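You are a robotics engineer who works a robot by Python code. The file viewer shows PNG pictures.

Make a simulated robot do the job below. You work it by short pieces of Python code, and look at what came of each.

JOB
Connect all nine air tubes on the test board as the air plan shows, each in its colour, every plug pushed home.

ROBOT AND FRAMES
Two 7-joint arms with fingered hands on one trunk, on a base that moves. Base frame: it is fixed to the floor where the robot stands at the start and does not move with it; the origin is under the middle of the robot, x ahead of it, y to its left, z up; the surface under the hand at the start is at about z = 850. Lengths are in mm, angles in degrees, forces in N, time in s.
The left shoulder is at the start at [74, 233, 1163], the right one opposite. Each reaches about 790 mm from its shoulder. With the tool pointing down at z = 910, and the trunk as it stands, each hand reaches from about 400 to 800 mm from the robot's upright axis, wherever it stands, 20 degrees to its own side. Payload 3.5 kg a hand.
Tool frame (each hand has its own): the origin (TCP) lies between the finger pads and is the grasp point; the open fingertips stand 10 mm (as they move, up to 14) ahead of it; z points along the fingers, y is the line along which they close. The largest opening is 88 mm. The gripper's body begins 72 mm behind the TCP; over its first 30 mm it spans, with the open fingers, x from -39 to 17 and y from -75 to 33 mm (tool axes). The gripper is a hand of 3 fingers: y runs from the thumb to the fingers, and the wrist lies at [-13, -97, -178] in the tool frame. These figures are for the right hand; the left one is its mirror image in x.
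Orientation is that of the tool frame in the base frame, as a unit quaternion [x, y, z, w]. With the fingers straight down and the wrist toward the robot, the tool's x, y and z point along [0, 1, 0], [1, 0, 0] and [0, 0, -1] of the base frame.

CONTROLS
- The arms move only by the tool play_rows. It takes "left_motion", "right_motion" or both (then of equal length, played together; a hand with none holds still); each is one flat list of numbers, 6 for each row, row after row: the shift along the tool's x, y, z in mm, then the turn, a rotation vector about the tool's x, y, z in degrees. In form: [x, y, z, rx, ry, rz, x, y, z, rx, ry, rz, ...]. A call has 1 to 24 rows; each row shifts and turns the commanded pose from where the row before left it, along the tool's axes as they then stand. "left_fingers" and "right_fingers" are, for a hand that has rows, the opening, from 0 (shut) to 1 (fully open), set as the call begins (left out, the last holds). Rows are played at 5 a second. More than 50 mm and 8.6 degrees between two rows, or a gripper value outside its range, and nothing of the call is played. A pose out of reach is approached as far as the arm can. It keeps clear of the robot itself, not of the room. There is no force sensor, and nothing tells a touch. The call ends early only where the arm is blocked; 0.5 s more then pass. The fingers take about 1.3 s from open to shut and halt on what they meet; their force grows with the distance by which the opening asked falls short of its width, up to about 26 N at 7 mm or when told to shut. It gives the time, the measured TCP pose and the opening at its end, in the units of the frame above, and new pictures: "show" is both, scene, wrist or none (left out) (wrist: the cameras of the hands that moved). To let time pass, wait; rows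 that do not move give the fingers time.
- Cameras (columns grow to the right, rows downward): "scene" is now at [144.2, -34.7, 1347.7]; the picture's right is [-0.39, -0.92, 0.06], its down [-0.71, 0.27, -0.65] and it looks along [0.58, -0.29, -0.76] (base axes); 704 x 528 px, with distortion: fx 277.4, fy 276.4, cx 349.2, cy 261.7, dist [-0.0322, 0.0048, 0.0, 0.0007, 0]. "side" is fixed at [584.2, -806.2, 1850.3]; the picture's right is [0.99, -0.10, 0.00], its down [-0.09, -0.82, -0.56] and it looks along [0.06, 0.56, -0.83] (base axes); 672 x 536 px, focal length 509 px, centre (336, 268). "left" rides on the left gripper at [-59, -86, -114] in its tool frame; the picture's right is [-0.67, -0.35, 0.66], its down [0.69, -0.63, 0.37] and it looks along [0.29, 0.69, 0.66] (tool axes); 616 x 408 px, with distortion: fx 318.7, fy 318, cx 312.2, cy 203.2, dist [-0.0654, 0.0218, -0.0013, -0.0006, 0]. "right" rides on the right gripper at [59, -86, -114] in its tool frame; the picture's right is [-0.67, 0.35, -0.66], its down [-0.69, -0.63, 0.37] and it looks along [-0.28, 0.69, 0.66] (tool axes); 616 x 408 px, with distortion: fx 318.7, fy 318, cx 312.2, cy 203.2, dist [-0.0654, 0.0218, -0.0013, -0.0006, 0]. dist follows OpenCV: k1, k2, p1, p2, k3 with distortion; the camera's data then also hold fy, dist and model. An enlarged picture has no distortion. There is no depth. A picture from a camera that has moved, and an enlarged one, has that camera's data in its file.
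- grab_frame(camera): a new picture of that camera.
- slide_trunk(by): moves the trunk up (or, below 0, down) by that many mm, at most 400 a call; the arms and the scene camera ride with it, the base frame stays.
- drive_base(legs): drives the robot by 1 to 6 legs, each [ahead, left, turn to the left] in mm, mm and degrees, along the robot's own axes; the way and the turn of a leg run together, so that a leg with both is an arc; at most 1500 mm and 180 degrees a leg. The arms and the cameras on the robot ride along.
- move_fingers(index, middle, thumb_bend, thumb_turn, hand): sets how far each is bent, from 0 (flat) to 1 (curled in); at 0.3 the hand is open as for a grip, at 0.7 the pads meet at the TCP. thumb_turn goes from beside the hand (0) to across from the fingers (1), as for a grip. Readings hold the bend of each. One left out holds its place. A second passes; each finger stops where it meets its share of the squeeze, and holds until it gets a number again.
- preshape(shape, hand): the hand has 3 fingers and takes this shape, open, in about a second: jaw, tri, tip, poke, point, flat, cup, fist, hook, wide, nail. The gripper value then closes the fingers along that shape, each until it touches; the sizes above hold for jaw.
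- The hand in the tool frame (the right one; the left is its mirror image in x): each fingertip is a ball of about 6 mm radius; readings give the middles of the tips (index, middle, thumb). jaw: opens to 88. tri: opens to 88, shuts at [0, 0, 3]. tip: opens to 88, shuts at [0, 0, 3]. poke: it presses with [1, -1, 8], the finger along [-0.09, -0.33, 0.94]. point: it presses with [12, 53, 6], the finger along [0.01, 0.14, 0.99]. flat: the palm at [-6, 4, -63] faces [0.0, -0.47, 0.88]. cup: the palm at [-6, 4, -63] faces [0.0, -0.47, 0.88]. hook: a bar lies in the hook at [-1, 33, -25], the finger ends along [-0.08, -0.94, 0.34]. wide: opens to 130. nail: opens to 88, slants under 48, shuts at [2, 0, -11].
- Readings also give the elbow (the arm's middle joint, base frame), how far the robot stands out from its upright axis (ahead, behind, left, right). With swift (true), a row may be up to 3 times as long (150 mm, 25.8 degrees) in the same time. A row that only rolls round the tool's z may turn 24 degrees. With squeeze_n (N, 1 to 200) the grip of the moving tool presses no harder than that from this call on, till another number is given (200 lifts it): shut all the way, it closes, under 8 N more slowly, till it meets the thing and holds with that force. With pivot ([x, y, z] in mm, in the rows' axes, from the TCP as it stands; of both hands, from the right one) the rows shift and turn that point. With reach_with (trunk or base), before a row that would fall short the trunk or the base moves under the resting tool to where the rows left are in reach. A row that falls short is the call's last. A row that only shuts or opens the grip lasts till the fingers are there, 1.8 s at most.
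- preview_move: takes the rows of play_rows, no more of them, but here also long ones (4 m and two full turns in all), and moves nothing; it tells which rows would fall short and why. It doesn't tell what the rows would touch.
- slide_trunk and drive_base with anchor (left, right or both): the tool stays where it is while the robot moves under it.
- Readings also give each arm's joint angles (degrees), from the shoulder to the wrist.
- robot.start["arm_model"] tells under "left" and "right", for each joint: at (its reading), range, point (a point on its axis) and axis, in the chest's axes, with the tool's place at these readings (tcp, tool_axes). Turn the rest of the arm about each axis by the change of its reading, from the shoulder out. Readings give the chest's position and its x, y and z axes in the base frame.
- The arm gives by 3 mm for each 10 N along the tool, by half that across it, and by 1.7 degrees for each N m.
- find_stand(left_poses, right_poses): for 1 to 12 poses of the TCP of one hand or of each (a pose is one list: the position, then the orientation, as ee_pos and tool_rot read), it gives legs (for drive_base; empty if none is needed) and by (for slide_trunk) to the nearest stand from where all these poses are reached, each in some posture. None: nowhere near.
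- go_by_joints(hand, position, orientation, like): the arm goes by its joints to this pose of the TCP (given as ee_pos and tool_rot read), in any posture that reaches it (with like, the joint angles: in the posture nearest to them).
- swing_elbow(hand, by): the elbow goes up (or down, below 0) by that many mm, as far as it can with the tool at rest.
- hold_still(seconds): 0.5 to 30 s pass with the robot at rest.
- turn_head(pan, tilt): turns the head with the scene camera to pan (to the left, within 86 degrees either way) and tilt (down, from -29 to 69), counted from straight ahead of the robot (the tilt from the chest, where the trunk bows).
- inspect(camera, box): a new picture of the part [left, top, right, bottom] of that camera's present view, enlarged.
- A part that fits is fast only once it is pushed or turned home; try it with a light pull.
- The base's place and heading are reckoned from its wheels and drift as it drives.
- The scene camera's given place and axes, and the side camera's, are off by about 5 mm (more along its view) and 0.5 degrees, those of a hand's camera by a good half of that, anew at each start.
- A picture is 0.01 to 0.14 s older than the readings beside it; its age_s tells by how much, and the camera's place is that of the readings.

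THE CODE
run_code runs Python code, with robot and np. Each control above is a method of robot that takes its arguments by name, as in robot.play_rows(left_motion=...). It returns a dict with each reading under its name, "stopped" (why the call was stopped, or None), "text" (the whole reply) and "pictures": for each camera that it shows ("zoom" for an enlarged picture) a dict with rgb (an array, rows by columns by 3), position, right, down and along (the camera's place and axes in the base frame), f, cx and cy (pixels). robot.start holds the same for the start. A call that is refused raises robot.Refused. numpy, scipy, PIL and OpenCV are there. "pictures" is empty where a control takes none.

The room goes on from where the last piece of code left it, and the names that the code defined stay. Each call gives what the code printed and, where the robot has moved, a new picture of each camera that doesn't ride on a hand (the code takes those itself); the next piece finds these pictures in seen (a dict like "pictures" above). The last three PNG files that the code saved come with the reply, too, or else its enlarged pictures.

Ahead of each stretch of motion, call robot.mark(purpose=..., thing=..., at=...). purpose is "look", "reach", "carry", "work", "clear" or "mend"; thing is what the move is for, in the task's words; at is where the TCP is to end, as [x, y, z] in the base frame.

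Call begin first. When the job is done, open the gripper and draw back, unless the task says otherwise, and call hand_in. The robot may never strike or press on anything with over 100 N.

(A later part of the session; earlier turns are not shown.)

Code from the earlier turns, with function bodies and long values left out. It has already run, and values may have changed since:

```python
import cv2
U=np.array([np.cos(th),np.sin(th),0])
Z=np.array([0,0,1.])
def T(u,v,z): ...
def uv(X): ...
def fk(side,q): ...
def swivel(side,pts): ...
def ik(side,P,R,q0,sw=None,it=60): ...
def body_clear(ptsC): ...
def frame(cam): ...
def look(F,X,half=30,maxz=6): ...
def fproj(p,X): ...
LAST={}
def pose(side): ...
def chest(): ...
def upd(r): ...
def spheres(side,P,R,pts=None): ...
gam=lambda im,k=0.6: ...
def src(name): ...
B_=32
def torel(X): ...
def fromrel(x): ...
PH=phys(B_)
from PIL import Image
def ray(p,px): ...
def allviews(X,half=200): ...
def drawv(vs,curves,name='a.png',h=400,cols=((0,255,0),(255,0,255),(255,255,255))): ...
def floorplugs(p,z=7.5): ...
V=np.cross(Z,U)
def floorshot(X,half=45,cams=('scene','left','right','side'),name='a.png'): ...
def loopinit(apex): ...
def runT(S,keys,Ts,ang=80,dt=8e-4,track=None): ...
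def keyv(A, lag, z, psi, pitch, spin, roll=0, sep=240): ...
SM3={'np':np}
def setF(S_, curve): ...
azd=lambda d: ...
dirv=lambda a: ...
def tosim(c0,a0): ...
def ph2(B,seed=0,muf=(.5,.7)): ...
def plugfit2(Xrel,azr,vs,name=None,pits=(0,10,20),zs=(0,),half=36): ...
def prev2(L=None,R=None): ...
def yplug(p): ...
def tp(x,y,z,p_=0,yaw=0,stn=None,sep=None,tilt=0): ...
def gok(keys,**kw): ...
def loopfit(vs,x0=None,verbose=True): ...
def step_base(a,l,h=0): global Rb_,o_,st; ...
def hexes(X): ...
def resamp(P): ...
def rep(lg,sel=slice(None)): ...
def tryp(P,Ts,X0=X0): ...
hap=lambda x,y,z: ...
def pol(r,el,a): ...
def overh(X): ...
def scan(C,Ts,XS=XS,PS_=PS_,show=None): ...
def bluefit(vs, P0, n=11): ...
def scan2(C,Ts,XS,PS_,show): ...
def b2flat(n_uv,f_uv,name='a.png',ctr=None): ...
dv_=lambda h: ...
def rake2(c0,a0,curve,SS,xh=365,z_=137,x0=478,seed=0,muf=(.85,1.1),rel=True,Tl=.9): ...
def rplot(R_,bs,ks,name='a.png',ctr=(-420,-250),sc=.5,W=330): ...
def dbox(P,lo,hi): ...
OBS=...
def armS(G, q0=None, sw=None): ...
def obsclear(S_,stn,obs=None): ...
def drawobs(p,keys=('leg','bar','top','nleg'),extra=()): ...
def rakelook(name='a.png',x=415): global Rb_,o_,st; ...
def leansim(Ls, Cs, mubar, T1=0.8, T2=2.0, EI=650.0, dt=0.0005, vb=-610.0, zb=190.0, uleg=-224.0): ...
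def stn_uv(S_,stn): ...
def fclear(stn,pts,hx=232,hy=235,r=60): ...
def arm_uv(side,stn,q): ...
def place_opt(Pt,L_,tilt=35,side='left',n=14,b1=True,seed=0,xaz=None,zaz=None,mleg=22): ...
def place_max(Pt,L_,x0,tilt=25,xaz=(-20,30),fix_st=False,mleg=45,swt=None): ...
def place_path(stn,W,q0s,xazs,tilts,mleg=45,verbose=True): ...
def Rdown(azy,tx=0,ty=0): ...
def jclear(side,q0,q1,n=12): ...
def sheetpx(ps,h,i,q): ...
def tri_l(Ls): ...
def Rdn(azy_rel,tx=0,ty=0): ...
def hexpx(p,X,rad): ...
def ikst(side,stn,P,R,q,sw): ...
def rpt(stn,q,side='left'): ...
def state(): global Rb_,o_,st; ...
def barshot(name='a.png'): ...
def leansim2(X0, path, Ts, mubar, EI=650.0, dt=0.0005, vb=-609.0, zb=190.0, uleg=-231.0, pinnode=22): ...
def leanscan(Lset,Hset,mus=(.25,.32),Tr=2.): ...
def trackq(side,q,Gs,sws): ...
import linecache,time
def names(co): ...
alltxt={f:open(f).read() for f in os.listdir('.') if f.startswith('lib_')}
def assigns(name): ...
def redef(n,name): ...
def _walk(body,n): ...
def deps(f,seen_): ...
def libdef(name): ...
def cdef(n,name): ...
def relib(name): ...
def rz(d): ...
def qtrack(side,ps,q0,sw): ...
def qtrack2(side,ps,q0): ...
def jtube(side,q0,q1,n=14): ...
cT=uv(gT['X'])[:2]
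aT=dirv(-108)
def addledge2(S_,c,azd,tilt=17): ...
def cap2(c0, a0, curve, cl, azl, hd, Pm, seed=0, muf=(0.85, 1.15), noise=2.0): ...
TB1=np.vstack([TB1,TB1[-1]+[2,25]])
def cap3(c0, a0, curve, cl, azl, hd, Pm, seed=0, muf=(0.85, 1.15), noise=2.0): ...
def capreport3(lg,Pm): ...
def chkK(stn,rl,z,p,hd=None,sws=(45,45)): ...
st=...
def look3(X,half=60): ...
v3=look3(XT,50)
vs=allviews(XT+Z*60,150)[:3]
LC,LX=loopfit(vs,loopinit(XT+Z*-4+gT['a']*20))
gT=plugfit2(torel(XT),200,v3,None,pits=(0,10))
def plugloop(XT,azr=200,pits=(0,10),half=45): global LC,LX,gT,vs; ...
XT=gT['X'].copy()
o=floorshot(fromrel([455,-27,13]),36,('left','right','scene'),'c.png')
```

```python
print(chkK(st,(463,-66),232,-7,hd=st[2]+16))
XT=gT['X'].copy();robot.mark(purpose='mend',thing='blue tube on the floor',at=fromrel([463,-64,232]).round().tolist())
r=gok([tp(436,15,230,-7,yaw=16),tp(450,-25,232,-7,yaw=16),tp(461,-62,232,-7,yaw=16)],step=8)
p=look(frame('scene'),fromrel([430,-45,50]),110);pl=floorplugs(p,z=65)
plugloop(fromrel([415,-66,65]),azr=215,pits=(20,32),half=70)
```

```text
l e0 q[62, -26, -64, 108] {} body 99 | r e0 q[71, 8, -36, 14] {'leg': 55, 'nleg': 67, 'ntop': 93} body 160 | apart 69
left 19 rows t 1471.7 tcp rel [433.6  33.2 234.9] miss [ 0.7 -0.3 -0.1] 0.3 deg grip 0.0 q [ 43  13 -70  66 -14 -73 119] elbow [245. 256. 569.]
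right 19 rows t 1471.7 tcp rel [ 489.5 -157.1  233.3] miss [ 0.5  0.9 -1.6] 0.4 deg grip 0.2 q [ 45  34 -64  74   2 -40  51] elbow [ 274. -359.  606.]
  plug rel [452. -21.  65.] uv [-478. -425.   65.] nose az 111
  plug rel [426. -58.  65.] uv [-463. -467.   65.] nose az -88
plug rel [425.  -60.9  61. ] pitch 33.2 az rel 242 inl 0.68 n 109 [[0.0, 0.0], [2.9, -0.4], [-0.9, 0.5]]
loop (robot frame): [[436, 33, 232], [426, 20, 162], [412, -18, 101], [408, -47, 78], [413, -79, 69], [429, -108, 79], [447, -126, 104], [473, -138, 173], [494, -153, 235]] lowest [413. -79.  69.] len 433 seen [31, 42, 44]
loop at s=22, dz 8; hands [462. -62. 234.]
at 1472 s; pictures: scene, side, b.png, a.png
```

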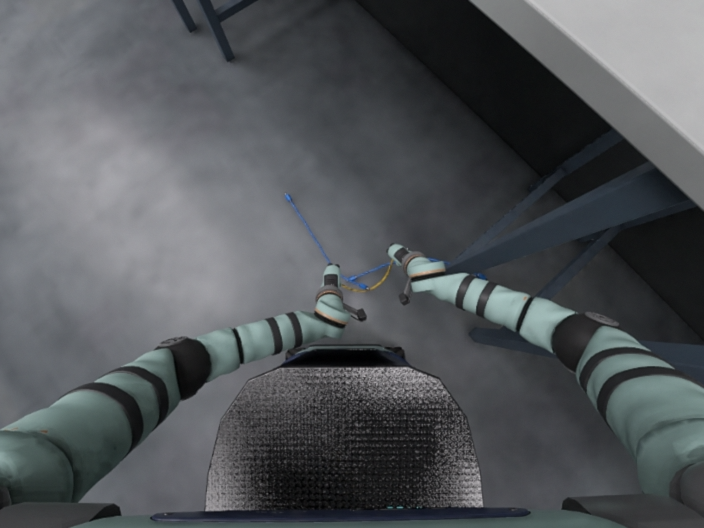

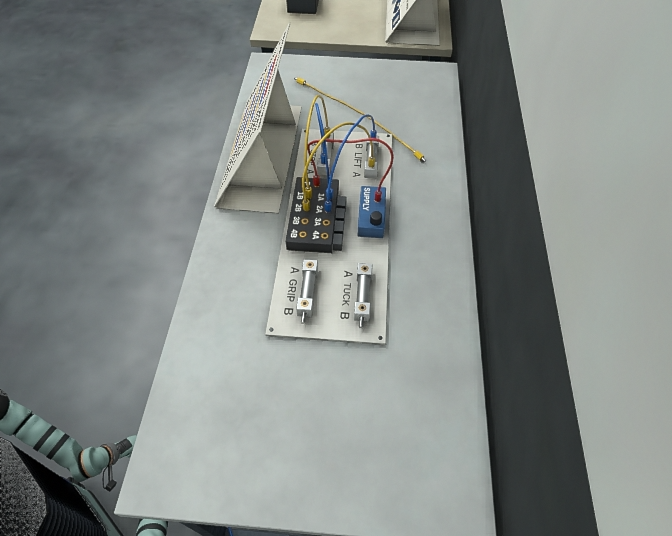

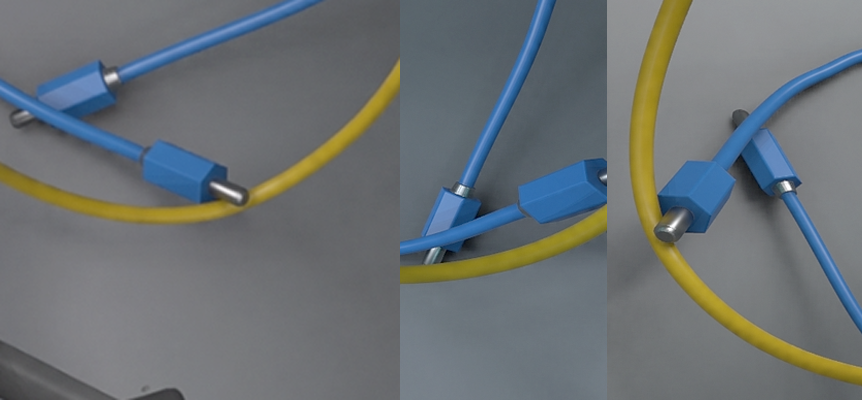

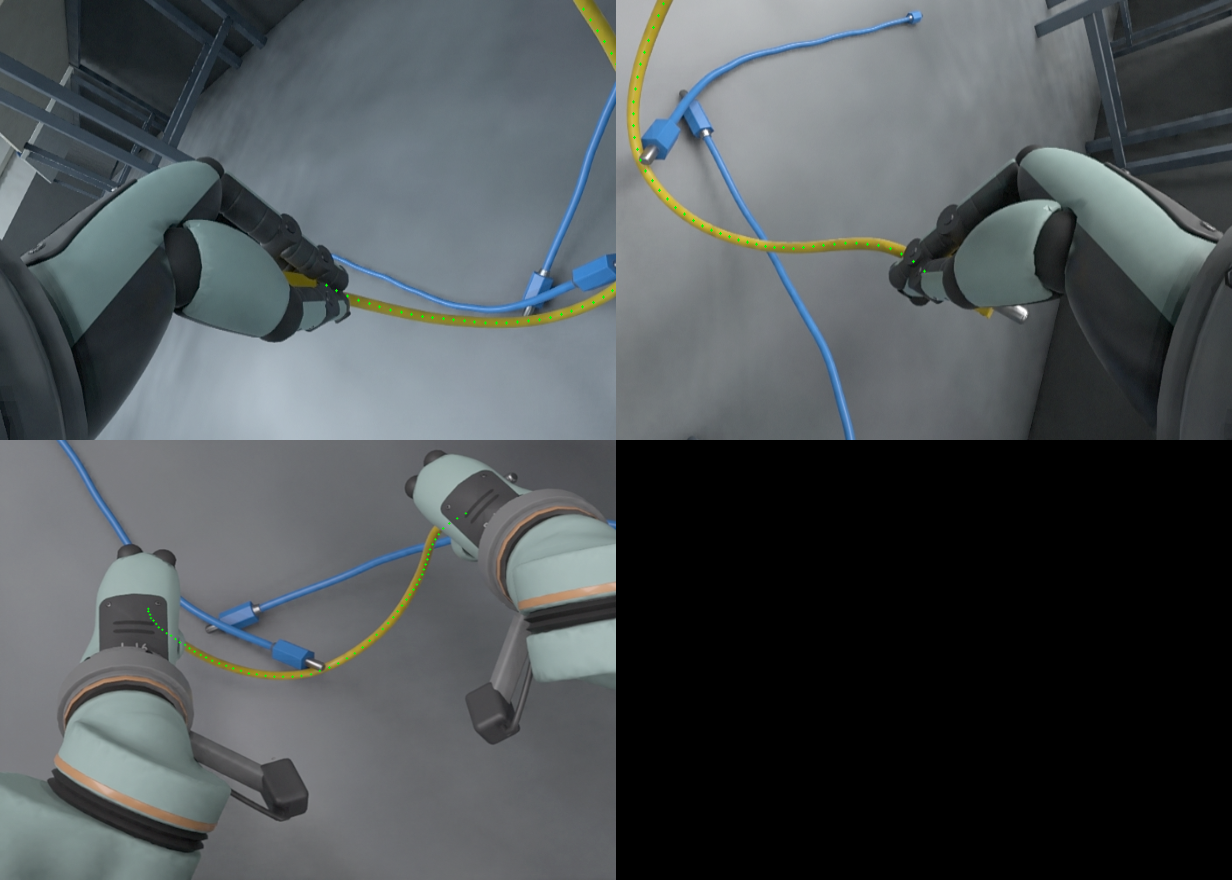

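```python
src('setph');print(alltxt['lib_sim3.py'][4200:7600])
c0r=np.array([350.7,-2.4]);a0r=dirv(201);tsr,az0r=tosim(c0r,a0r);Rsr=np.array([a0r,[-a0r[1],a0r[0]]]);back=lambda X:np.concatenate([X[...,:2]@Rsr+c0r,X[...,2:]],-1)
CV=tosim(cT,aT)[0](TB1)
def hk(x,y,z,yaw=16,pit=3):
    o=np.ones(B_);return keyv(tsr(np.c_[x*o,y*o]),0,z+3,yaw-az0r-180,pit,0)
PRE=lambda:[hk(322,-13,195,pit=0),hk(322,-13,168,pit=0),hk(408,8,152,pit=5),hk(412,7,207,pit=4),hk(436,15,233),hk(462,-62,235)];TPRE=(.3,1.,.8,.6,1.1)
def mk(keys,**ov):
    S_=SM3['newU'](keys[0],80,**{**PH,**ov,'win':(7,17)});setF(S_,CV);addledge2(S_,np.ones((B_,1))*tsr([457.5,-25.4]),(111-az0r)*np.ones(B_));S_.K=6;S_.sT=np.zeros((B_,10,6,3));return S_
def pst(l_,b): a=l_[2][b];return '%s az%d p%d %s'%(back(l_[1][b]).round().astype(int).tolist(),(azd(a[:2])+az0r)%360,np.degrees(np.arcsin(a[2])),l_[0][b])
G_=np.array([[ei,mf,wp] for ei in (200,300,420,600) for mf in (1.,1.4) for wp in (.03,.05,.08)]);ph2(len(G_),1,(1,1.01));keys=PRE();print(PH['w'][:3])
S_=mk(keys,EI=G_[:,0],muf=G_[:,1],Wp=G_[:,2],w=3e-4,mus=.5);lg=runT(S_,keys,TPRE)
for b in range(len(G_)): print(G_[b].tolist(),pst(lg[2],b),'|',pst(lg[4],b))
```

```text
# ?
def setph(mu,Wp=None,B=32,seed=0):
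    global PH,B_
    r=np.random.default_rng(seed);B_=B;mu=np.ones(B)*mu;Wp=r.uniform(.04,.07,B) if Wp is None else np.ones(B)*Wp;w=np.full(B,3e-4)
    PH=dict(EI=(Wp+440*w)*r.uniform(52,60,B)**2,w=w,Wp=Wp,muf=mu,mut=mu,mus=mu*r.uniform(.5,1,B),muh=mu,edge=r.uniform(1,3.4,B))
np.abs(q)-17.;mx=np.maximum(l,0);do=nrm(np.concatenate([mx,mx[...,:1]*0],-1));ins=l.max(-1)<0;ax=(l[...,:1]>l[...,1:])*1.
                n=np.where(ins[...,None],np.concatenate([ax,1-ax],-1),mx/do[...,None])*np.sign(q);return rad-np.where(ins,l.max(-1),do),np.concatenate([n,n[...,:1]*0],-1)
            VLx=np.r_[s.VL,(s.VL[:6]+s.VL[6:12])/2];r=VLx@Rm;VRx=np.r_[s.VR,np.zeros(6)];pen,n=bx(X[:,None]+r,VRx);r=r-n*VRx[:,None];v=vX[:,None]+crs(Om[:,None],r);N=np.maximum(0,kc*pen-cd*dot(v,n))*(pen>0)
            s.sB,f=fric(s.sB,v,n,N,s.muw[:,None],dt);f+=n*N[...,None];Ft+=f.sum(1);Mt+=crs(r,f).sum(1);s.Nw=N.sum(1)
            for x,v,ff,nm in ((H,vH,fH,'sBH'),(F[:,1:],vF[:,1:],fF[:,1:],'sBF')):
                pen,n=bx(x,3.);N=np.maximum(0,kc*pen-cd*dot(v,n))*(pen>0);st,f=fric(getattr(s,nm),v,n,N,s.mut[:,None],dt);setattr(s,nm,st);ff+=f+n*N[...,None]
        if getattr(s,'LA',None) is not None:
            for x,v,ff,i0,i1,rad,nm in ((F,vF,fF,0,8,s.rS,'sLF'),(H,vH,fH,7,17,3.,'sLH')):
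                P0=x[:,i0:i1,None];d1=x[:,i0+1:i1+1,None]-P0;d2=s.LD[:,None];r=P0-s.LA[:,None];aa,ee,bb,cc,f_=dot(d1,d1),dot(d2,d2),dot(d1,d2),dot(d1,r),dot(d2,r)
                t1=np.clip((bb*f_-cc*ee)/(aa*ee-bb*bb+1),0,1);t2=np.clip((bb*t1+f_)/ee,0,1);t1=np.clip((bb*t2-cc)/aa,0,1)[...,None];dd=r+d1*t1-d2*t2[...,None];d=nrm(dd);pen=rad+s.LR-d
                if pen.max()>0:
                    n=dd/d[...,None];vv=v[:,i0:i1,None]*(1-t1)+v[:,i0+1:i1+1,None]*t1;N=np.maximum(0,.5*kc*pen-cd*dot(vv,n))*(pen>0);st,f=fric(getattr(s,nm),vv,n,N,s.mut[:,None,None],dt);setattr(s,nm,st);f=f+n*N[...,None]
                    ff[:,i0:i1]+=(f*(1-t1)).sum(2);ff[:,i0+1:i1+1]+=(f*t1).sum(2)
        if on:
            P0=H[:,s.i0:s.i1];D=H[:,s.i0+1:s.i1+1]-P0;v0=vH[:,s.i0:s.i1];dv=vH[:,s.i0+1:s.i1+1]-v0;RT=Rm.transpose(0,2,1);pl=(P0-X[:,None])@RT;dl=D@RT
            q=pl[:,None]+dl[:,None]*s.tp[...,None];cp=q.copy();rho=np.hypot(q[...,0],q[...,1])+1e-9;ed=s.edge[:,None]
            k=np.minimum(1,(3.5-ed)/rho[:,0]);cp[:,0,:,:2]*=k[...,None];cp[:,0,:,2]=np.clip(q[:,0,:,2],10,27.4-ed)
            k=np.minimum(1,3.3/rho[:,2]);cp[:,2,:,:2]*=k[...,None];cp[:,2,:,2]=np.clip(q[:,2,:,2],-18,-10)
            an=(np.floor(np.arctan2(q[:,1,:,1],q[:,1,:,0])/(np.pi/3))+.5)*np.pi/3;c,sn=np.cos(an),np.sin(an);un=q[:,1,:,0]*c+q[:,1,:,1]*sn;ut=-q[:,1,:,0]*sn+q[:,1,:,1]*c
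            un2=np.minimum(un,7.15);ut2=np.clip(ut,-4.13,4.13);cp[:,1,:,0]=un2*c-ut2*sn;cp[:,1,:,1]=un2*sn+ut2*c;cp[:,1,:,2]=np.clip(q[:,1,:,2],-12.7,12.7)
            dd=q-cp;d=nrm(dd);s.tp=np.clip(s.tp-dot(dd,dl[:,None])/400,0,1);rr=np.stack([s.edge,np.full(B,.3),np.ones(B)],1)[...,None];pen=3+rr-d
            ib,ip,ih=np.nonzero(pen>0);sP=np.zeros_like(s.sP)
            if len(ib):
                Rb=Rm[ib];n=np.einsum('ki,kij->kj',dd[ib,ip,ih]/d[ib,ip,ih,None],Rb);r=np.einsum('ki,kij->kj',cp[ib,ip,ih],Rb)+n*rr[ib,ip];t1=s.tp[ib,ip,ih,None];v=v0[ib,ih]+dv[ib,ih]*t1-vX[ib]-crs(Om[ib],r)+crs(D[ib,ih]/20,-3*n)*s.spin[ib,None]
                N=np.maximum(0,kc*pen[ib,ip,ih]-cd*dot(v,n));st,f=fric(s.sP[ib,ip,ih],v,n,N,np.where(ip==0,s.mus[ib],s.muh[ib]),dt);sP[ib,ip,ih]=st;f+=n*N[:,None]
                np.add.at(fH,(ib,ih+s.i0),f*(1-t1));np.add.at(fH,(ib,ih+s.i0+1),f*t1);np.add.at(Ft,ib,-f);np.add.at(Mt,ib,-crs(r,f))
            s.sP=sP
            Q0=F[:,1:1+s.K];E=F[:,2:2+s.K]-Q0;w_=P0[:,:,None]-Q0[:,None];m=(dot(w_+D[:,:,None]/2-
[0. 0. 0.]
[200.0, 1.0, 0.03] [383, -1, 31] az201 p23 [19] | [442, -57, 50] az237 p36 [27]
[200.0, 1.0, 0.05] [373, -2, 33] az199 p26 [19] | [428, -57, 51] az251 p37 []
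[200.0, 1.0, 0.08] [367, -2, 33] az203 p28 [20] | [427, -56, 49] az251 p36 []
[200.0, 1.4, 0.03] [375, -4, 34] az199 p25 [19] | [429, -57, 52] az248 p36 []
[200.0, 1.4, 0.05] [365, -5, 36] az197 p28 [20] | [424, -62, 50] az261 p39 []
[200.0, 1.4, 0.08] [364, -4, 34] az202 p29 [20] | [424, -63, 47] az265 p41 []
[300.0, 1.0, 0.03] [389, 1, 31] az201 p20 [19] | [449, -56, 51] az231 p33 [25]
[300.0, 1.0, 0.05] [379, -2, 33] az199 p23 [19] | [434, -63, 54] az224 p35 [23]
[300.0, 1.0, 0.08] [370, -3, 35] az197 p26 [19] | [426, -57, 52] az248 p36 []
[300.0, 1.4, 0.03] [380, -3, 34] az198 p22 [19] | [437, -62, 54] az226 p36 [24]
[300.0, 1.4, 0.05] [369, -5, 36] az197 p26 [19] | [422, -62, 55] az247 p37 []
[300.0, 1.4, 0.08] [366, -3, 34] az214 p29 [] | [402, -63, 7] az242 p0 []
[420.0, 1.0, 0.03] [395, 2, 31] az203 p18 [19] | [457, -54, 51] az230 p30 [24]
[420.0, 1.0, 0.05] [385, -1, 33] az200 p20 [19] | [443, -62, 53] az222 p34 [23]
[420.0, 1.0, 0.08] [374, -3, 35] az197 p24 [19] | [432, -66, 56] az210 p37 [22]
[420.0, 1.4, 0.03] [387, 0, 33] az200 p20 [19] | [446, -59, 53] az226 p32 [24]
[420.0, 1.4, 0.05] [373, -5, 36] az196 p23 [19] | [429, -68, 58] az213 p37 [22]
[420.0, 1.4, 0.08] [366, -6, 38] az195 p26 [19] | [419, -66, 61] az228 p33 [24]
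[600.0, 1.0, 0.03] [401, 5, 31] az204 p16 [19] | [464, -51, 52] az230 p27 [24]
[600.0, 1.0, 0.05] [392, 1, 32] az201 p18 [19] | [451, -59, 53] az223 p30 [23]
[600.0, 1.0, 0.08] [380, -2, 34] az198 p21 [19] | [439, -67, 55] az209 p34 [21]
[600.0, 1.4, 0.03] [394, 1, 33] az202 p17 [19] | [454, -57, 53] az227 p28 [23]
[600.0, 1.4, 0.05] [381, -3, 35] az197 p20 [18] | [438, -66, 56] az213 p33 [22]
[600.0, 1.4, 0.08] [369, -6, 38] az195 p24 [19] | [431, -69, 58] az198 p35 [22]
at 1472 s; pictures: none, as the robot has not moved
```

```python
import copy
def take(S,idx):
    S2=copy.copy(S)
    for k,v in S.__dict__.items():
        if isinstance(v,np.ndarray): S2.__dict__[k]=v[idx].copy() if v.shape[0]==S.B and k not in ('LF','LH','rH','rF','VL','VR','LR') else v.copy()
    S2.B=len(idx);return S2
def hk(x,y,z,yaw=16,pit=3):
    o=np.ones(B_);return keyv(tsr(np.c_[x*o,y*o]),0,z+10,yaw-az0r-180,pit,0)
PRE=lambda:[hk(322,-13,188,pit=0),hk(322,-13,161,pit=0),hk(408,8,147,pit=5),hk(412,7,207,pit=4),hk(436,15,233),hk(462,-62,235),hk(462,-62,235)];TPRE=(.3,1.,.8,.6,1.1,.4)
rg=np.random.default_rng(3);ph2(56,1,(1,1.01));keys=PRE();mu_=rg.uniform(.35,.7,56)
S0=mk(keys,EI=rg.uniform(300,520,56),muf=rg.uniform(1,1.4,56),Wp=rg.uniform(.05,.085,56),w=3e-4,mus=mu_*rg.uniform(.7,1,56),mut=mu_,muh=mu_);t0=time.time();lg=runT(S0,keys,TPRE);print(time.time()-t0)
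l_=lg[-1];azs_=(np.degrees(np.arctan2(l_[2][:,1],l_[2][:,0]))+az0r)%360;Xb=back(l_[1]);sc=np.hypot(np.linalg.norm(Xb-[425,-61,61],axis=1)/5,(azs_-242)/5);GOOD=np.argsort(sc)[:8]
for b in np.argsort(sc)[:12]: print(b,'EI %.0f muf %.2f Wp %.3f mu %.2f/%.2f'%(S0.EI[b],S0.muf[b],S0.Wp[b],S0.mut[b],S0.mus[b]),pst(lg[2],b),'|',pst(l_,b))
```

```text
48.920305252075195
21 EI 343 muf 1.04 Wp 0.074 mu 0.69/0.58 [374, -3, 40] az197 p28 [20] | [431, -65, 60] az241 p37 []
30 EI 347 muf 1.13 Wp 0.073 mu 0.48/0.40 [372, -4, 41] az196 p29 [20] | [427, -65, 62] az235 p38 [27]
22 EI 347 muf 1.18 Wp 0.070 mu 0.45/0.41 [372, -4, 41] az196 p29 [20] | [427, -66, 62] az236 p38 [27]
3 EI 343 muf 1.04 Wp 0.073 mu 0.55/0.46 [374, -3, 40] az197 p28 [20] | [429, -65, 61] az235 p38 [27]
41 EI 344 muf 1.17 Wp 0.075 mu 0.58/0.49 [371, -4, 41] az196 p29 [20] | [429, -62, 59] az249 p38 []
52 EI 386 muf 1.38 Wp 0.073 mu 0.59/0.45 [370, -5, 42] az195 p29 [20] | [424, -67, 64] az236 p38 [27]
4 EI 340 muf 1.22 Wp 0.064 mu 0.38/0.32 [371, -4, 41] az196 p29 [20] | [426, -67, 63] az234 p37 [26]
18 EI 312 muf 1.13 Wp 0.050 mu 0.59/0.49 [377, -3, 40] az197 p27 [19] | [433, -66, 61] az235 p38 [27]
35 EI 381 muf 1.11 Wp 0.069 mu 0.57/0.55 [374, -3, 40] az196 p28 [19] | [428, -66, 63] az232 p38 [26]
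9 EI 345 muf 1.34 Wp 0.077 mu 0.39/0.34 [369, -5, 42] az196 p30 [20] | [425, -65, 59] az252 p40 []
25 EI 365 muf 1.04 Wp 0.074 mu 0.55/0.50 [375, -3, 40] az197 p28 [20] | [429, -66, 62] az231 p38 [26]
11 EI 337 muf 1.33 Wp 0.077 mu 0.53/0.47 [369, -4, 41] az196 p30 [20] | [427, -64, 58] az253 p40 []
at 1472 s; pictures: none, as the robot has not moved
```

```python
GOOD=np.array([21,30,22,3,41,52,4,18]);Cc=np.array([412.,-80])
PN='yaw1 lag1 dz1 de2 dn2 yaw2 dz2 de3 dn3 yaw3 lag3 z3 lead'.split()
LO=np.array([16,45,-28,-10,-55,16,-30,-15,-20,10,50,148,30.]);HI=np.array([50,80,20,30,10,55,20,20,25,50,85,168,70.])
def contkeys(Pm):
    y1,l1,dz1,de2,dn2,y2,dz2,de3,dn3,y3,l3,z3,ld=Pm.T;D=lambda a:np.c_[np.cos(np.radians(a)),np.sin(np.radians(a))];e,n=dirv(30),dirv(120)
    C2=Cc+de2[:,None]*e+dn2[:,None]*n;C3=C2+de3[:,None]*e+dn3[:,None]*n
    H=[(Cc+D(y1+4)*l1[:,None],235+dz1,y1),(C2+D(y2+4)*l1[:,None],235+dz2,y2),(C3+D(y3+4)*l3[:,None],z3,y3),(C3+D(y3+4)*(l3+ld)[:,None],z3,y3),(C3+D(y3+4)*(l3+ld-10)[:,None],z3*0+205,y3),(C3+D(y3+4)*(l3+ld-10)[:,None],z3*0+260,y3)]
    return H
def conttrial(Pm,base):
    global B_
    B_=len(Pm);S=take(S0,base);ks=[hk(462,-62,235)]+[hk(c[:,0],c[:,1],z,y) for c,z,y in contkeys(Pm)];lg=runT(S,ks,(.5,.6,.8,.6,.5,.5));l_=lg[-1]
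    ok=np.array([len(l_[0][b])>0 and min(l_[0][b])<-14 and l_[1][b,2]>25 for b in range(B_)]);return ok,lg
Pm=rg.uniform(LO,HI,(112,len(LO)));t0=time.time();ok,lg=conttrial(Pm,GOOD[np.arange(112)%8]);print(time.time()-t0,ok.mean());ALLP=[Pm];ALLO=[ok]
print(PN)
for b in np.nonzero(ok)[0][:30]: print(Pm[b].round().astype(int).tolist(),pst(lg[2],b),lg[3][0][b],lg[5][0][b])
print('corr',{n:round(np.corrcoef(Pm[:,i],ok)[0,1],2) for i,n in enumerate(PN)})
```

```text
69.61490559577942 0.16071428571428573
['yaw1', 'lag1', 'dz1', 'de2', 'dn2', 'yaw2', 'dz2', 'de3', 'dn3', 'yaw3', 'lag3', 'z3', 'lead']
[23, 75, -4, 16, -4, 41, 7, 4, -10, 17, 85, 148, 58] [437, -66, 11] az260 p-12 [-34] [-37] [-88]
[41, 45, -7, 17, -14, 47, -22, -1, 8, 11, 79, 156, 40] [450, -72, 16] az267 p-13 [26] [-39] [-45]
[44, 75, -12, 9, -45, 39, -28, 1, -13, 29, 56, 148, 47] [443, -78, 13] az248 p-19 [-8] [-32] [-17]
[26, 66, -5, 13, -50, 27, -22, 11, 11, 22, 81, 151, 31] [445, -81, 12] az246 p-19 [-31] [-33] [-43]
[35, 65, 1, -9, -34, 45, -9, 14, 4, 33, 74, 168, 30] [447, -77, 19] az259 p-11 [19] [-46] [-70]
[21, 71, 14, -1, -34, 38, 13, 15, 2, 33, 78, 151, 67] [451, -78, 18] az251 p-11 [6] [-28] [-75]
[45, 53, 2, 19, -13, 19, -27, -7, -15, 29, 76, 160, 66] [438, -75, 11] az255 p-16 [-22] [-45] [-104]
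[37, 58, -22, 17, -52, 29, -29, -4, -9, 35, 74, 162, 46] [445, -83, 13] az247 p-17 [-29] [-40] [-76]
[41, 52, 1, 11, -21, 23, 11, 4, 11, 35, 61, 163, 46] [450, -79, 24] az249 p-3 [3] [-35] [-75]
[43, 66, 5, 28, -27, 45, 18, -14, -9, 24, 70, 157, 68] [452, -78, 19] az253 p-10 [-1] [-29] [-36]
[31, 79, 18, 0, -8, 48, 13, 17, 14, 13, 61, 152, 55] [429, -66, 14] az244 p-11 [20] [-35] [-50]
[38, 76, 12, 27, 2, 50, 19, 11, -13, 33, 66, 162, 42] [445, -57, 26] az252 p3 [9] [-26] [-30]
[19, 54, -23, 2, -27, 37, 10, -5, -3, 45, 51, 158, 35] [446, -80, 20] az245 p-8 [11] [10] [-36]
[21, 46, 8, 17, 1, 21, 5, -5, -12, 25, 80, 164, 64] [452, -69, 18] az269 p-9 [10] [-40] [-95]
[40, 62, -16, 1, -44, 29, -30, 1, 15, 23, 80, 159, 61] [444, -83, 12] az246 p-19 [-30] [-39] [-77]
[50, 49, -9, -3, -46, 44, -30, 6, 21, 27, 74, 151, 60] [444, -79, 17] az253 p-14 [16] [-37] [-64]
[29, 66, -18, 17, -23, 55, 17, 5, -12, 22, 69, 164, 66] [454, -74, 20] az255 p-10 [-6] [-21] [-20]
[50, 48, 13, 6, -39, 33, -27, 10, 12, 20, 51, 163, 69] [435, -78, 13] az251 p-15 [-16] [-48] [-78]
corr {'yaw1': np.float64(0.17), 'lag1': np.float64(-0.03), 'dz1': np.float64(0.02), 'de2': np.float64(-0.03), 'dn2': np.float64(-0.08), 'yaw2': np.float64(0.09), 'dz2': np.float64(-0.05), 'de3': np.float64(-0.02), 'dn3': np.float64(0.05), 'yaw3': np.float64(-0.13), 'lag3': np.float64(0.16), 'z3': np.float64(0.0), 'lead': np.float64(0.1)}
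at 1472 s; pictures: none, as the robot has not moved
```

```python
for it in range(3):
    Pa=np.vstack(ALLP[-2:]);Oa=np.concatenate(ALLO[-2:]);E_=Pa[Oa];m_=E_.mean(0);Cv=np.cov(E_.T)*.75+np.diag(((HI-LO)*.04)**2)
    Pm=np.clip(rg.multivariate_normal(m_,Cv,112),LO-(HI-LO)*.1,HI+(HI-LO)*.1);ok,lg=conttrial(Pm,GOOD[np.arange(112)%8]);ALLP.append(Pm);ALLO.append(ok)
    print(it,ok.mean(),dict(zip(PN,Pm[ok].mean(0).round().astype(int).tolist())),Pm[ok].std(0).round().astype(int).tolist(),[round(ok[k::8].mean(),1) for k in range(8)])
print('corr',{n:float(round(np.corrcoef(Pm[:,i],ok)[0,1],2)) for i,n in enumerate(PN)})
for b in range(24): print(int(ok[b]),Pm[b].round().astype(int).tolist(),pst(lg[0],b),'|',pst(lg[1],b),'|',pst(lg[2],b),lg[3][0][b],lg[5][0][b])
```

```text
0 0.4107142857142857 {'yaw1': 35, 'lag1': 58, 'dz1': -6, 'de2': 10, 'dn2': -28, 'yaw2': 36, 'dz2': -11, 'de3': 2, 'dn3': 0, 'yaw3': 27, 'lag3': 70, 'z3': 157, 'lead': 52} [8, 7, 11, 7, 14, 8, 13, 6, 8, 7, 8, 5, 11] [np.float64(0.2), np.float64(0.7), np.float64(0.5), np.float64(0.6), np.float64(0.1), np.float64(0.4), np.float64(0.6), np.float64(0.2)]
1 0.6428571428571429 {'yaw1': 35, 'lag1': 58, 'dz1': -5, 'de2': 10, 'dn2': -27, 'yaw2': 37, 'dz2': -9, 'de3': 2, 'dn3': 1, 'yaw3': 25, 'lag3': 71, 'z3': 157, 'lead': 53} [8, 8, 6, 6, 9, 7, 12, 6, 7, 6, 8, 4, 9] [np.float64(0.6), np.float64(1.0), np.float64(0.9), np.float64(0.7), np.float64(0.1), np.float64(0.4), np.float64(0.7), np.float64(0.6)]
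2 0.7589285714285714 {'yaw1': 38, 'lag1': 59, 'dz1': -5, 'de2': 11, 'dn2': -28, 'yaw2': 37, 'dz2': -11, 'de3': 2, 'dn3': 1, 'yaw3': 26, 'lag3': 70, 'z3': 157, 'lead': 53} [7, 7, 8, 6, 9, 6, 11, 6, 6, 4, 6, 4, 8] [np.float64(0.7), np.float64(0.9), np.float64(1.0), np.float64(1.0), np.float64(0.1), np.float64(0.6), np.float64(1.0), np.float64(0.6)]
corr {'yaw1': 0.17, 'lag1': 0.05, 'dz1': 0.07, 'de2': 0.03, 'dn2': 0.05, 'yaw2': 0.1, 'dz2': 0.01, 'de3': 0.04, 'dn3': 0.11, 'yaw3': -0.24, 'lag3': -0.08, 'z3': -0.07, 'lead': 0.04}
1 [42, 59, -5, 8, -28, 40, -1, 0, 8, 26, 66, 156, 52] [428, -64, 59] az235 p36 [27] | [452, -70, 57] az263 p37 [] | [450, -74, 17] az257 p-15 [15] [-27] [-52]
0 [41, 59, -4, 10, -25, 37, -15, -1, -7, 34, 81, 166, 52] [425, -64, 61] az231 p37 [25] | [441, -76, 53] az252 p28 [24] | [445, -75, 22] az256 p-6 [19] [] []
1 [28, 64, 3, 5, -17, 30, 3, 1, -5, 29, 76, 156, 53] [430, -64, 66] az236 p43 [27] | [445, -69, 63] az255 p42 [] | [439, -71, 13] az255 p-13 [-6] [-53] [-91]
1 [50, 49, -7, 16, -36, 28, -26, -4, 1, 21, 71, 158, 58] [424, -65, 57] az229 p32 [25] | [449, -80, 43] az259 p17 [27] | [447, -78, 15] az252 p-17 [-9] [-33] [-38]
1 [36, 53, -13, 14, -34, 52, -10, 1, 3, 24, 66, 159, 44] [425, -61, 49] az249 p34 [] | [453, -62, 47] az275 p30 [] | [445, -66, 15] az261 p-10 [2] [-35] [-49]
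1 [38, 70, 2, 9, -22, 39, 14, 9, 12, 28, 58, 168, 54] [428, -58, 65] az248 p46 [27] | [455, -61, 70] az267 p49 [] | [448, -63, 17] az265 p-9 [20] [-39] [-76]
1 [40, 60, -3, -5, -43, 41, -25, 8, 21, 20, 73, 152, 60] [427, -67, 64] az234 p38 [22] | [450, -83, 42] az262 p15 [23] | [440, -80, 15] az247 p-16 [-4] [-49] [-78]
1 [52, 68, -1, 17, -29, 34, -10, 6, -5, 22, 64, 155, 51] [430, -58, 63] az231 p43 [26] | [459, -70, 53] az262 p37 [] | [452, -75, 24] az250 p-3 [-9] [-23] [-32]
0 [27, 52, -6, -4, -25, 23, -11, 7, 1, 35, 68, 170, 51] [428, -66, 56] az237 p33 [27] | [446, -75, 49] az258 p25 [] | [447, -77, 18] az257 p-13 [18] [23] []
1 [39, 54, -2, 12, -24, 33, 1, 2, 1, 27, 68, 155, 63] [425, -64, 61] az232 p37 [26] | [445, -73, 61] az256 p38 [] | [445, -75, 16] az257 p-14 [7] [-50] [-103]
1 [36, 44, -29, 10, -31, 31, -15, -16, -2, 27, 79, 162, 62] [419, -72, 43] az231 p15 [19] | [447, -80, 48] az259 p23 [27] | [447, -80, 16] az255 p-15 [5] [-42] [-84]
1 [40, 66, -18, 11, -41, 50, -3, -3, 5, 20, 75, 156, 44] [424, -66, 55] az230 p30 [21] | [458, -75, 58] az262 p38 [25] | [448, -79, 15] az249 p-15 [-15] [-29] [-46]
0 [34, 56, -13, 3, -37, 30, -32, 3, -3, 39, 74, 160, 39] [426, -60, 49] az250 p35 [] | [446, -69, 24] az273 p5 [] | [436, -69, 8] az263 p-4 [] [] []
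1 [46, 55, -4, 15, -40, 36, -26, -6, 5, 26, 74, 155, 59] [423, -64, 61] az238 p36 [25] | [453, -72, 40] az276 p18 [] | [455, -71, 15] az276 p-12 [] [-31] [-54]
1 [31, 61, 2, 8, -33, 33, -10, 7, 1, 30, 65, 155, 51] [430, -66, 66] az237 p42 [24] | [457, -78, 52] az265 p29 [] | [448, -81, 15] az249 p-15 [-9] [-33] [-74]
0 [24, 60, -11, 6, -54, 22, -17, 4, 0, 33, 75, 163, 39] [432, -66, 55] az237 p32 [24] | [462, -84, 36] az262 p13 [] | [442, -80, 11] az242 p-19 [] [] []
1 [41, 58, -1, 5, -24, 39, 8, -1, 3, 23, 75, 155, 66] [429, -63, 61] az236 p39 [27] | [451, -68, 62] az259 p44 [] | [452, -76, 17] az259 p-15 [17] [-28] [-52]
1 [35, 62, 11, 14, -7, 38, 10, -3, -7, 26, 74, 161, 73] [431, -60, 69] az235 p48 [] | [440, -62, 70] az247 p51 [] | [447, -70, 15] az266 p-11 [21] [-33] [-96]
1 [48, 67, -5, 12, -26, 37, -32, 5, -2, 21, 72, 158, 46] [425, -63, 64] az231 p39 [22] | [444, -78, 44] az257 p19 [23] | [436, -73, 11] az254 p-15 [-42] [-41] [-63]
1 [38, 65, -6, 13, -34, 50, -1, 9, 8, 22, 73, 155, 53] [427, -63, 61] az231 p38 [25] | [453, -72, 60] az260 p40 [25] | [454, -77, 17] az257 p-13 [8] [-25] [-45]
0 [22, 64, -15, 9, -26, 32, 0, -1, -10, 35, 78, 154, 48] [430, -61, 48] az254 p34 [] | [462, -60, 52] az276 p38 [] | [453, -66, 22] az258 p-8 [16] [-18] [-2]
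1 [36, 57, -6, 3, -37, 32, -21, 4, -1, 32, 70, 153, 49] [424, -66, 60] az239 p36 [24] | [453, -76, 43] az270 p19 [] | [440, -76, 14] az254 p-15 [-6] [-50] [-56]
1 [46, 59, -4, 8, -46, 41, -18, 1, 9, 28, 65, 153, 64] [425, -66, 63] az232 p37 [22] | [460, -82, 47] az266 p22 [25] | [444, -83, 12] az246 p-19 [-16] [-39] [-76]
1 [38, 59, -6, 13, -38, 43, -10, -7, 5, 24, 71, 148, 65] [431, -63, 59] az234 p37 [25] | [461, -72, 50] az263 p33 [26] | [450, -77, 23] az249 p-4 [-3] [-22] [-36]
at 1472 s; pictures: none, as the robot has not moved
```

```python
ok_=True
for rl,z,y in (((455,-38),224,40),((481,-59),220,37),((492,-62),190,29),((496,-63),175,26)):
    print(rl,z,y,chkK(st,rl,z,-6,hd=st[2]+y))
ks=[tp(459,-50,228,-7,yaw=28),tp(455,-38,224,-7,yaw=40)]
print(prev2([k['left'] for k in ks+[tp(481,-59,220,-7,yaw=37),tp(492,-62,190,-5,yaw=29)]],[k['right'] for k in ks+[tp(481,-59,220,-7,yaw=37),tp(492,-62,190,-5,yaw=29)]]))
```

```text
(455, -38) 224 40  l e0 q[56, -14, -86, 137] {} body 78 | r e0 q[58, 39, -31, -35] {'leg': 49, 'top': 113, 'nleg': 100, 'ntop': 93} body 161 | apart 69
(481, -59) 220 37  l e0 q[48, -17, -79, 133] {} body 78 | r e0 q[52, 45, -29, -41] {'leg': 30, 'top': 107, 'nleg': 104, 'ntop': 92} body 168 | apart 69
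(492, -62) 190 29  l e0 q[30, -32, -61, 130] {} body 78 | r e0 q[38, 41, -18, -38] {'leg': 38, 'top': 105, 'ntop': 92} body 160 | apart 69
(496, -63) 175 26  l e4 q[11, -15, -52, 140] {} body 80 | r e0 q[26, 50, -11, -49] {'leg': 45, 'top': 102, 'ntop': 92} body 156 | apart 69
every row is in reach
at 1472 s; pictures: scene, side
```

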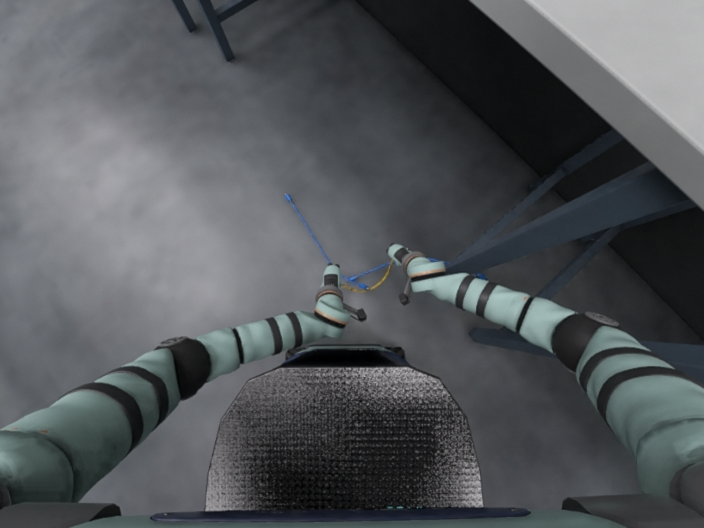

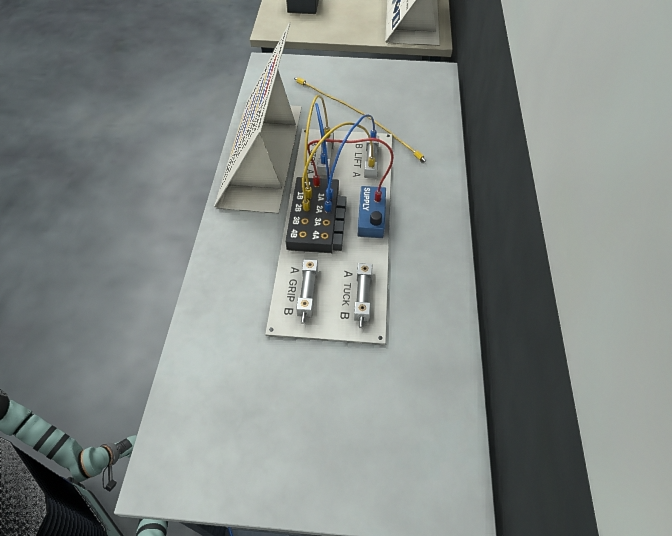

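```python
robot.mark(purpose='mend',thing='blue tube on the floor',at=fromrel([455,-38,227]).round().tolist())
r=gok(ks,step=8,astep=2.5)
plugloop(fromrel([425,-63,58]),azr=236,pits=(28,36),half=70)
```

```text
STOPPED: stopped in row 13 (right hand): the arm was blocked; the commanded pose is now the measured one
SHORT stopped in row 13 (right hand): the arm was blocked; the commanded pose is now the measured one ['stopped in row 13 (right hand): the arm was blocked; the commanded pose is now the measured one']
left 13 rows t 1475.6 tcp rel [391.5  35.5 227. ] miss [1.  0.4 0. ] 1.0 deg grip 0.0 q [ 35   2 -60  58 -18 -87 137] elbow [194. 206. 564.]
right 13 rows t 1475.6 tcp rel [ 500.2 -119.3  225.2] miss [-10.  -15.9  -1.7] 1.0 deg grip 0.2 q [ 58  33 -80  66   9 -22  34] elbow [ 330. -341.  622.]
plug rel [414.  -58.9  51.8] pitch 29.7 az rel 236 inl 0.85 n 101 [[0.0, 0.0], [0.9, 0.6], [-2.1, -0.4]]
loop (robot frame): [[394, 37, 224], [388, 20, 154], [384, -17, 92], [388, -46, 70], [402, -76, 61], [426, -98, 71], [450, -108, 96], [480, -107, 162], [502, -114, 226]] lowest [402. -76.  61.] len 432 seen [29, 43, 41]
loop at s=23, dz 9; hands [446. -42. 226.]
at 1476 s; pictures: scene, side, b.png, a.png
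```

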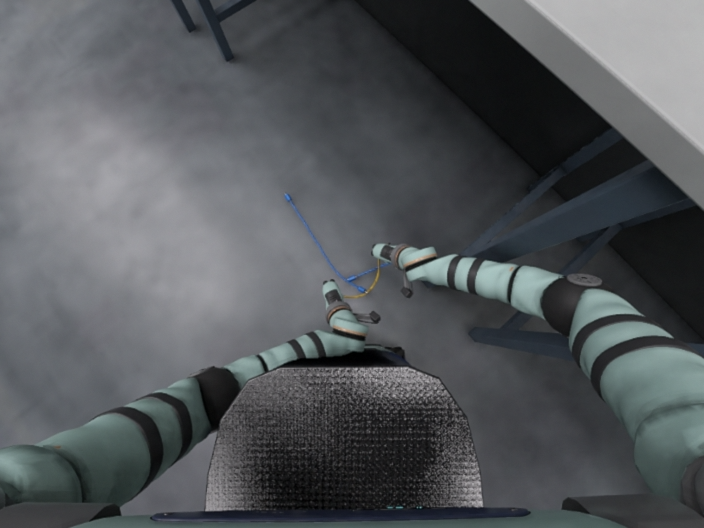

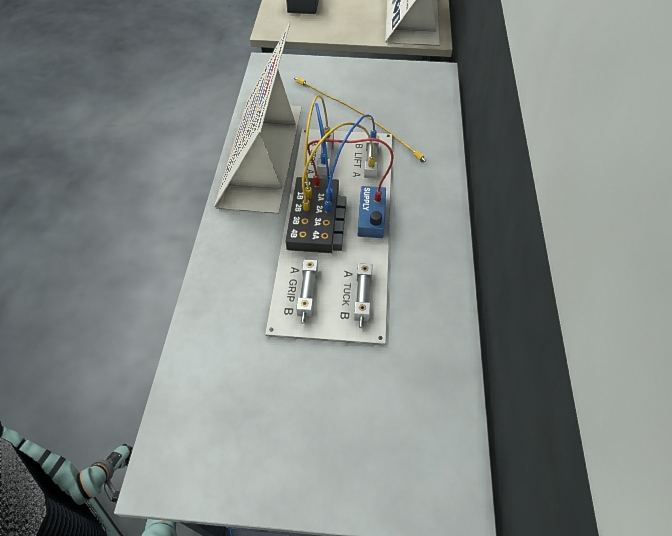

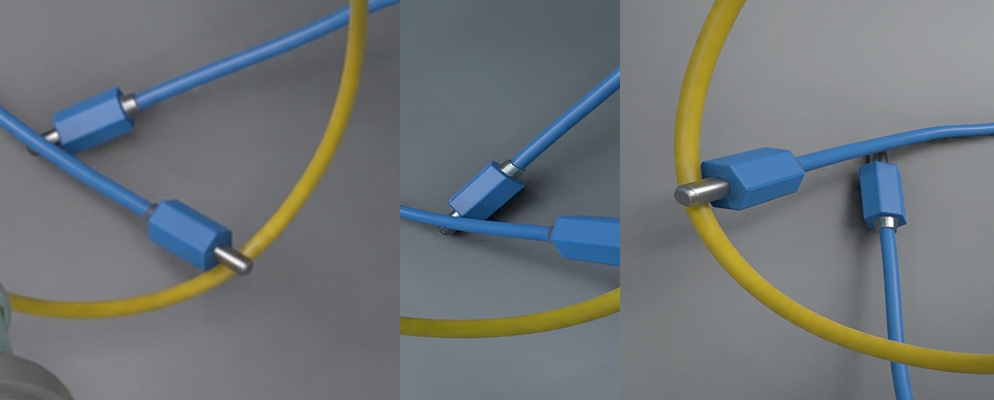

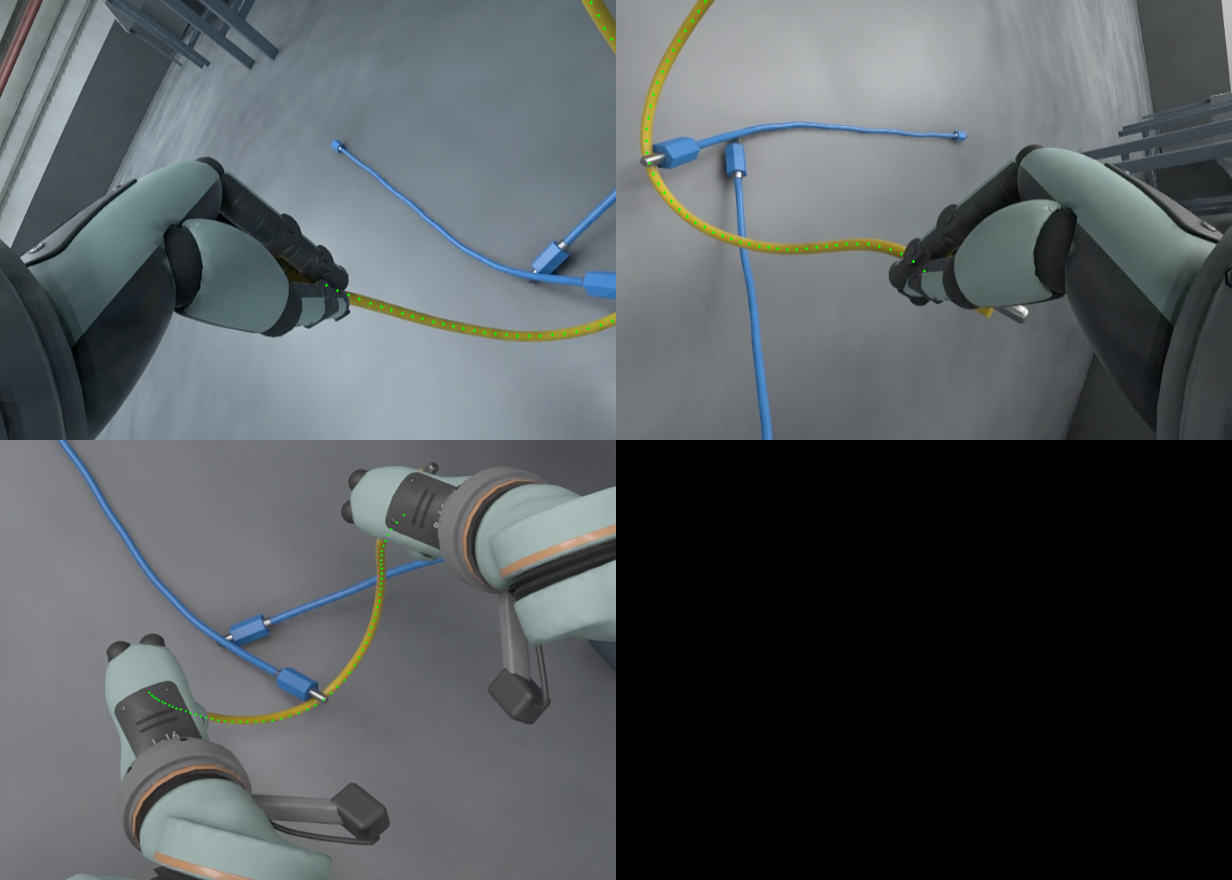

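```python
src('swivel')
pc,Rc=chest();q=np.array(LAST['right_joint angles'],float);print('sw now',swivel('right',fk('right',q)[2]),'left',swivel('left',fk('left',np.array(LAST['left_joint angles'],float))[2]))
LEG=(np.array([-268.,-642,0]),np.array([-231.,-605,850]));print(OBS['leg'])
for sw in (None,60,45,30,15):
    q2=q if sw is None else ik('right',Rc.T@(pose('right')[0]-pc),Rc.T@pose('right')[1],q,sw,80)[0];W=fk('right',q2)[2]@Rc.T+pc;S=spheres('right',*pose('right'),W);Su=np.array([uv(x) for x in S[:,:3]]);d=dbox(Su,*LEG)-S[:,3]
    print(sw,q2.round().astype(int).tolist(),'elbow',torel(W[3]).round(),'leg %.0f at'%d.min(),Su[d.argmin()].round(),'body %.0f'%body_clear(fk('right',q2)[2]))
p=frame('scene');im=np.ascontiguousarray(gam(p['rgb'],.7))
for u_,v_ in ((-268,-642),(-268,-605),(-231,-642)):
    for z in np.arange(0,800,40): qq=fproj(p,T(u_,v_,z)[None])[0];cv2.circle(im,(int(round(qq[0])),int(round(qq[1]))),1,(255,0,0),-1)
Image.fromarray(cv2.resize(im[60:400,330:704],None,fx=3,fy=3,interpolation=cv2.INTER_CUBIC)).save('a.png')
```

```text
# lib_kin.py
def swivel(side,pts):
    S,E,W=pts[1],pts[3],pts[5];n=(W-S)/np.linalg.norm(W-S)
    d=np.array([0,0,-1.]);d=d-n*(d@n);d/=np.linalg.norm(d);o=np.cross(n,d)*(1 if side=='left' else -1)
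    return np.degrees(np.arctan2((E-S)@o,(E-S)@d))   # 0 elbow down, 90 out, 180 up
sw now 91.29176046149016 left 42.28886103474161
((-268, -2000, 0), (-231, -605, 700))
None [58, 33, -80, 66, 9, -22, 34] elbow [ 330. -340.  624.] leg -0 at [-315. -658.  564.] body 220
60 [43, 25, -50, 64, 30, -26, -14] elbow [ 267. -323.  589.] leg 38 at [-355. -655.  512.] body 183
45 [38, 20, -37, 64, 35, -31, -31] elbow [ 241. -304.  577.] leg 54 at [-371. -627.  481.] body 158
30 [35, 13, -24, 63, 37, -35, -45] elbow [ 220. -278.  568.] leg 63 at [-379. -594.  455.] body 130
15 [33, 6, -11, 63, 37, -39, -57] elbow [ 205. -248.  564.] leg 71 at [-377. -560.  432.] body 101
at 1476 s; pictures: a.png
```

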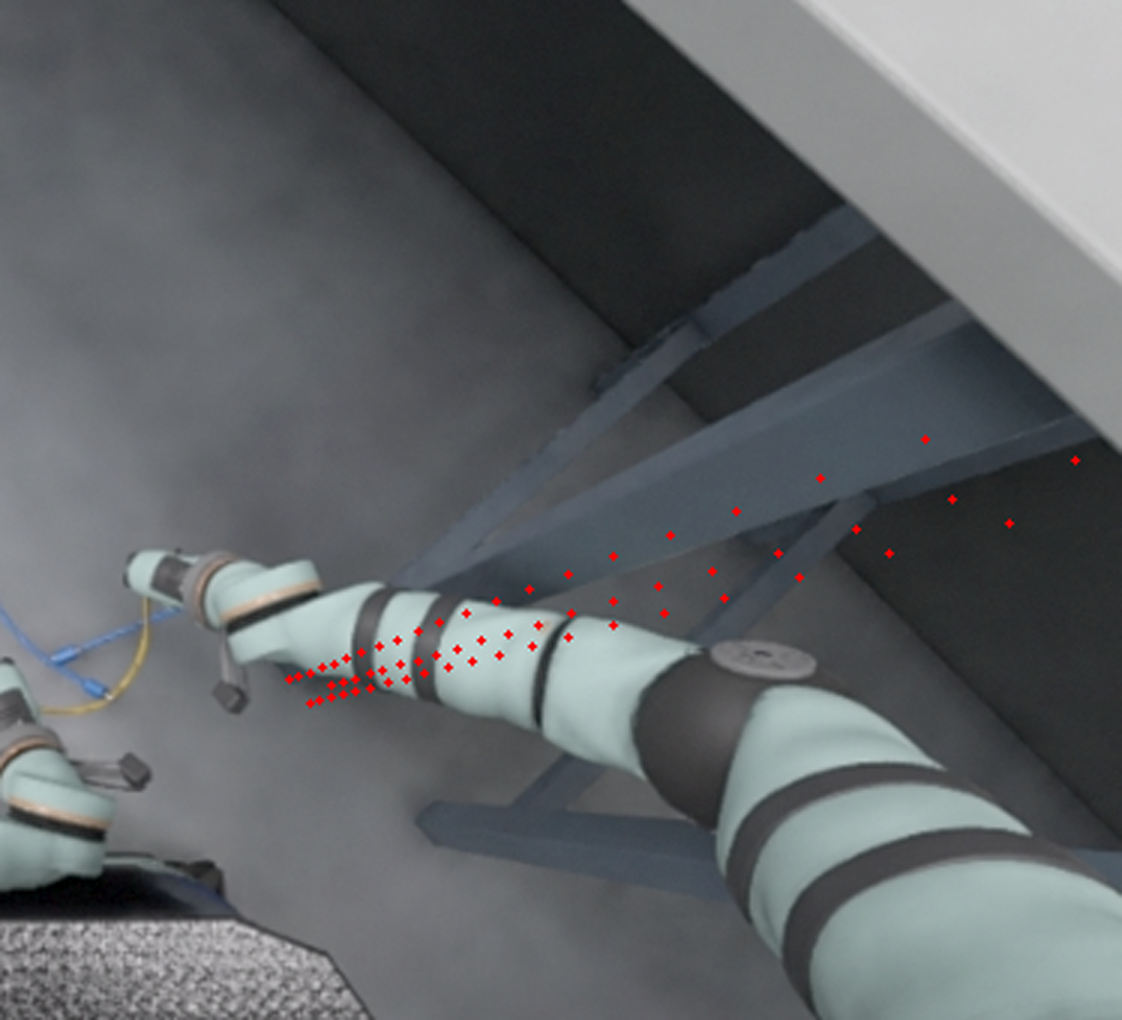

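```python
robot.mark(purpose='mend',thing='blue tube on the floor',at=pose('right')[0].round().tolist())
r=upd(robot.swing_elbow(hand='right',by=-50));q=np.array(LAST['right_joint angles'],float);print(r.get('stopped'),q.round(),'sw',swivel('right',fk('right',q)[2]),torel(pose('right')[0]))
p=look(frame('scene'),T(-255,-620,30),130);Image.fromarray(gam(p['rgb'],.6)).save('c.png');pF=p
for e in ([(700,465),(925,325)],[(720,540),(1100,415)]):
    for px in e: o0,d0=ray(frame('scene'),(330+px[0]/3,60+px[1]/3));print(uv(o0).round(),'bearing %.1f'%np.degrees(np.arctan2(d0@V,d0@U)))
plugloop(fromrel([414,-59,52]),azr=236,pits=(28,),half=70)
```

```text
None [ 39.  22. -40.  65.  34. -30. -26.] sw 49.159503374781664 [ 500.17 -119.89  225.  ]
[-569. -515. 1012.] bearing -12.4
[-569. -515. 1012.] bearing -10.6
[-569. -515. 1012.] bearing -18.5
[-569. -515. 1012.] bearing -18.8
plug rel [413.9 -58.8  51.5] pitch 29.1 az rel 236 inl 0.89 n 102 [[0.0, 0.0], [0.9, 0.3], [-2.1, -0.5]]
loop (robot frame): [[394, 36, 224], [389, 21, 154], [384, -17, 92], [388, -46, 71], [401, -76, 62], [426, -98, 72], [450, -108, 96], [478, -107, 164], [502, -114, 226]] lowest [401. -76.  62.] len 432 seen [28, 43, 41]
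loop at s=24, dz 10; hands [446. -42. 226.]
at 1477 s; pictures: scene, side, c.png, b.png, a.png
```

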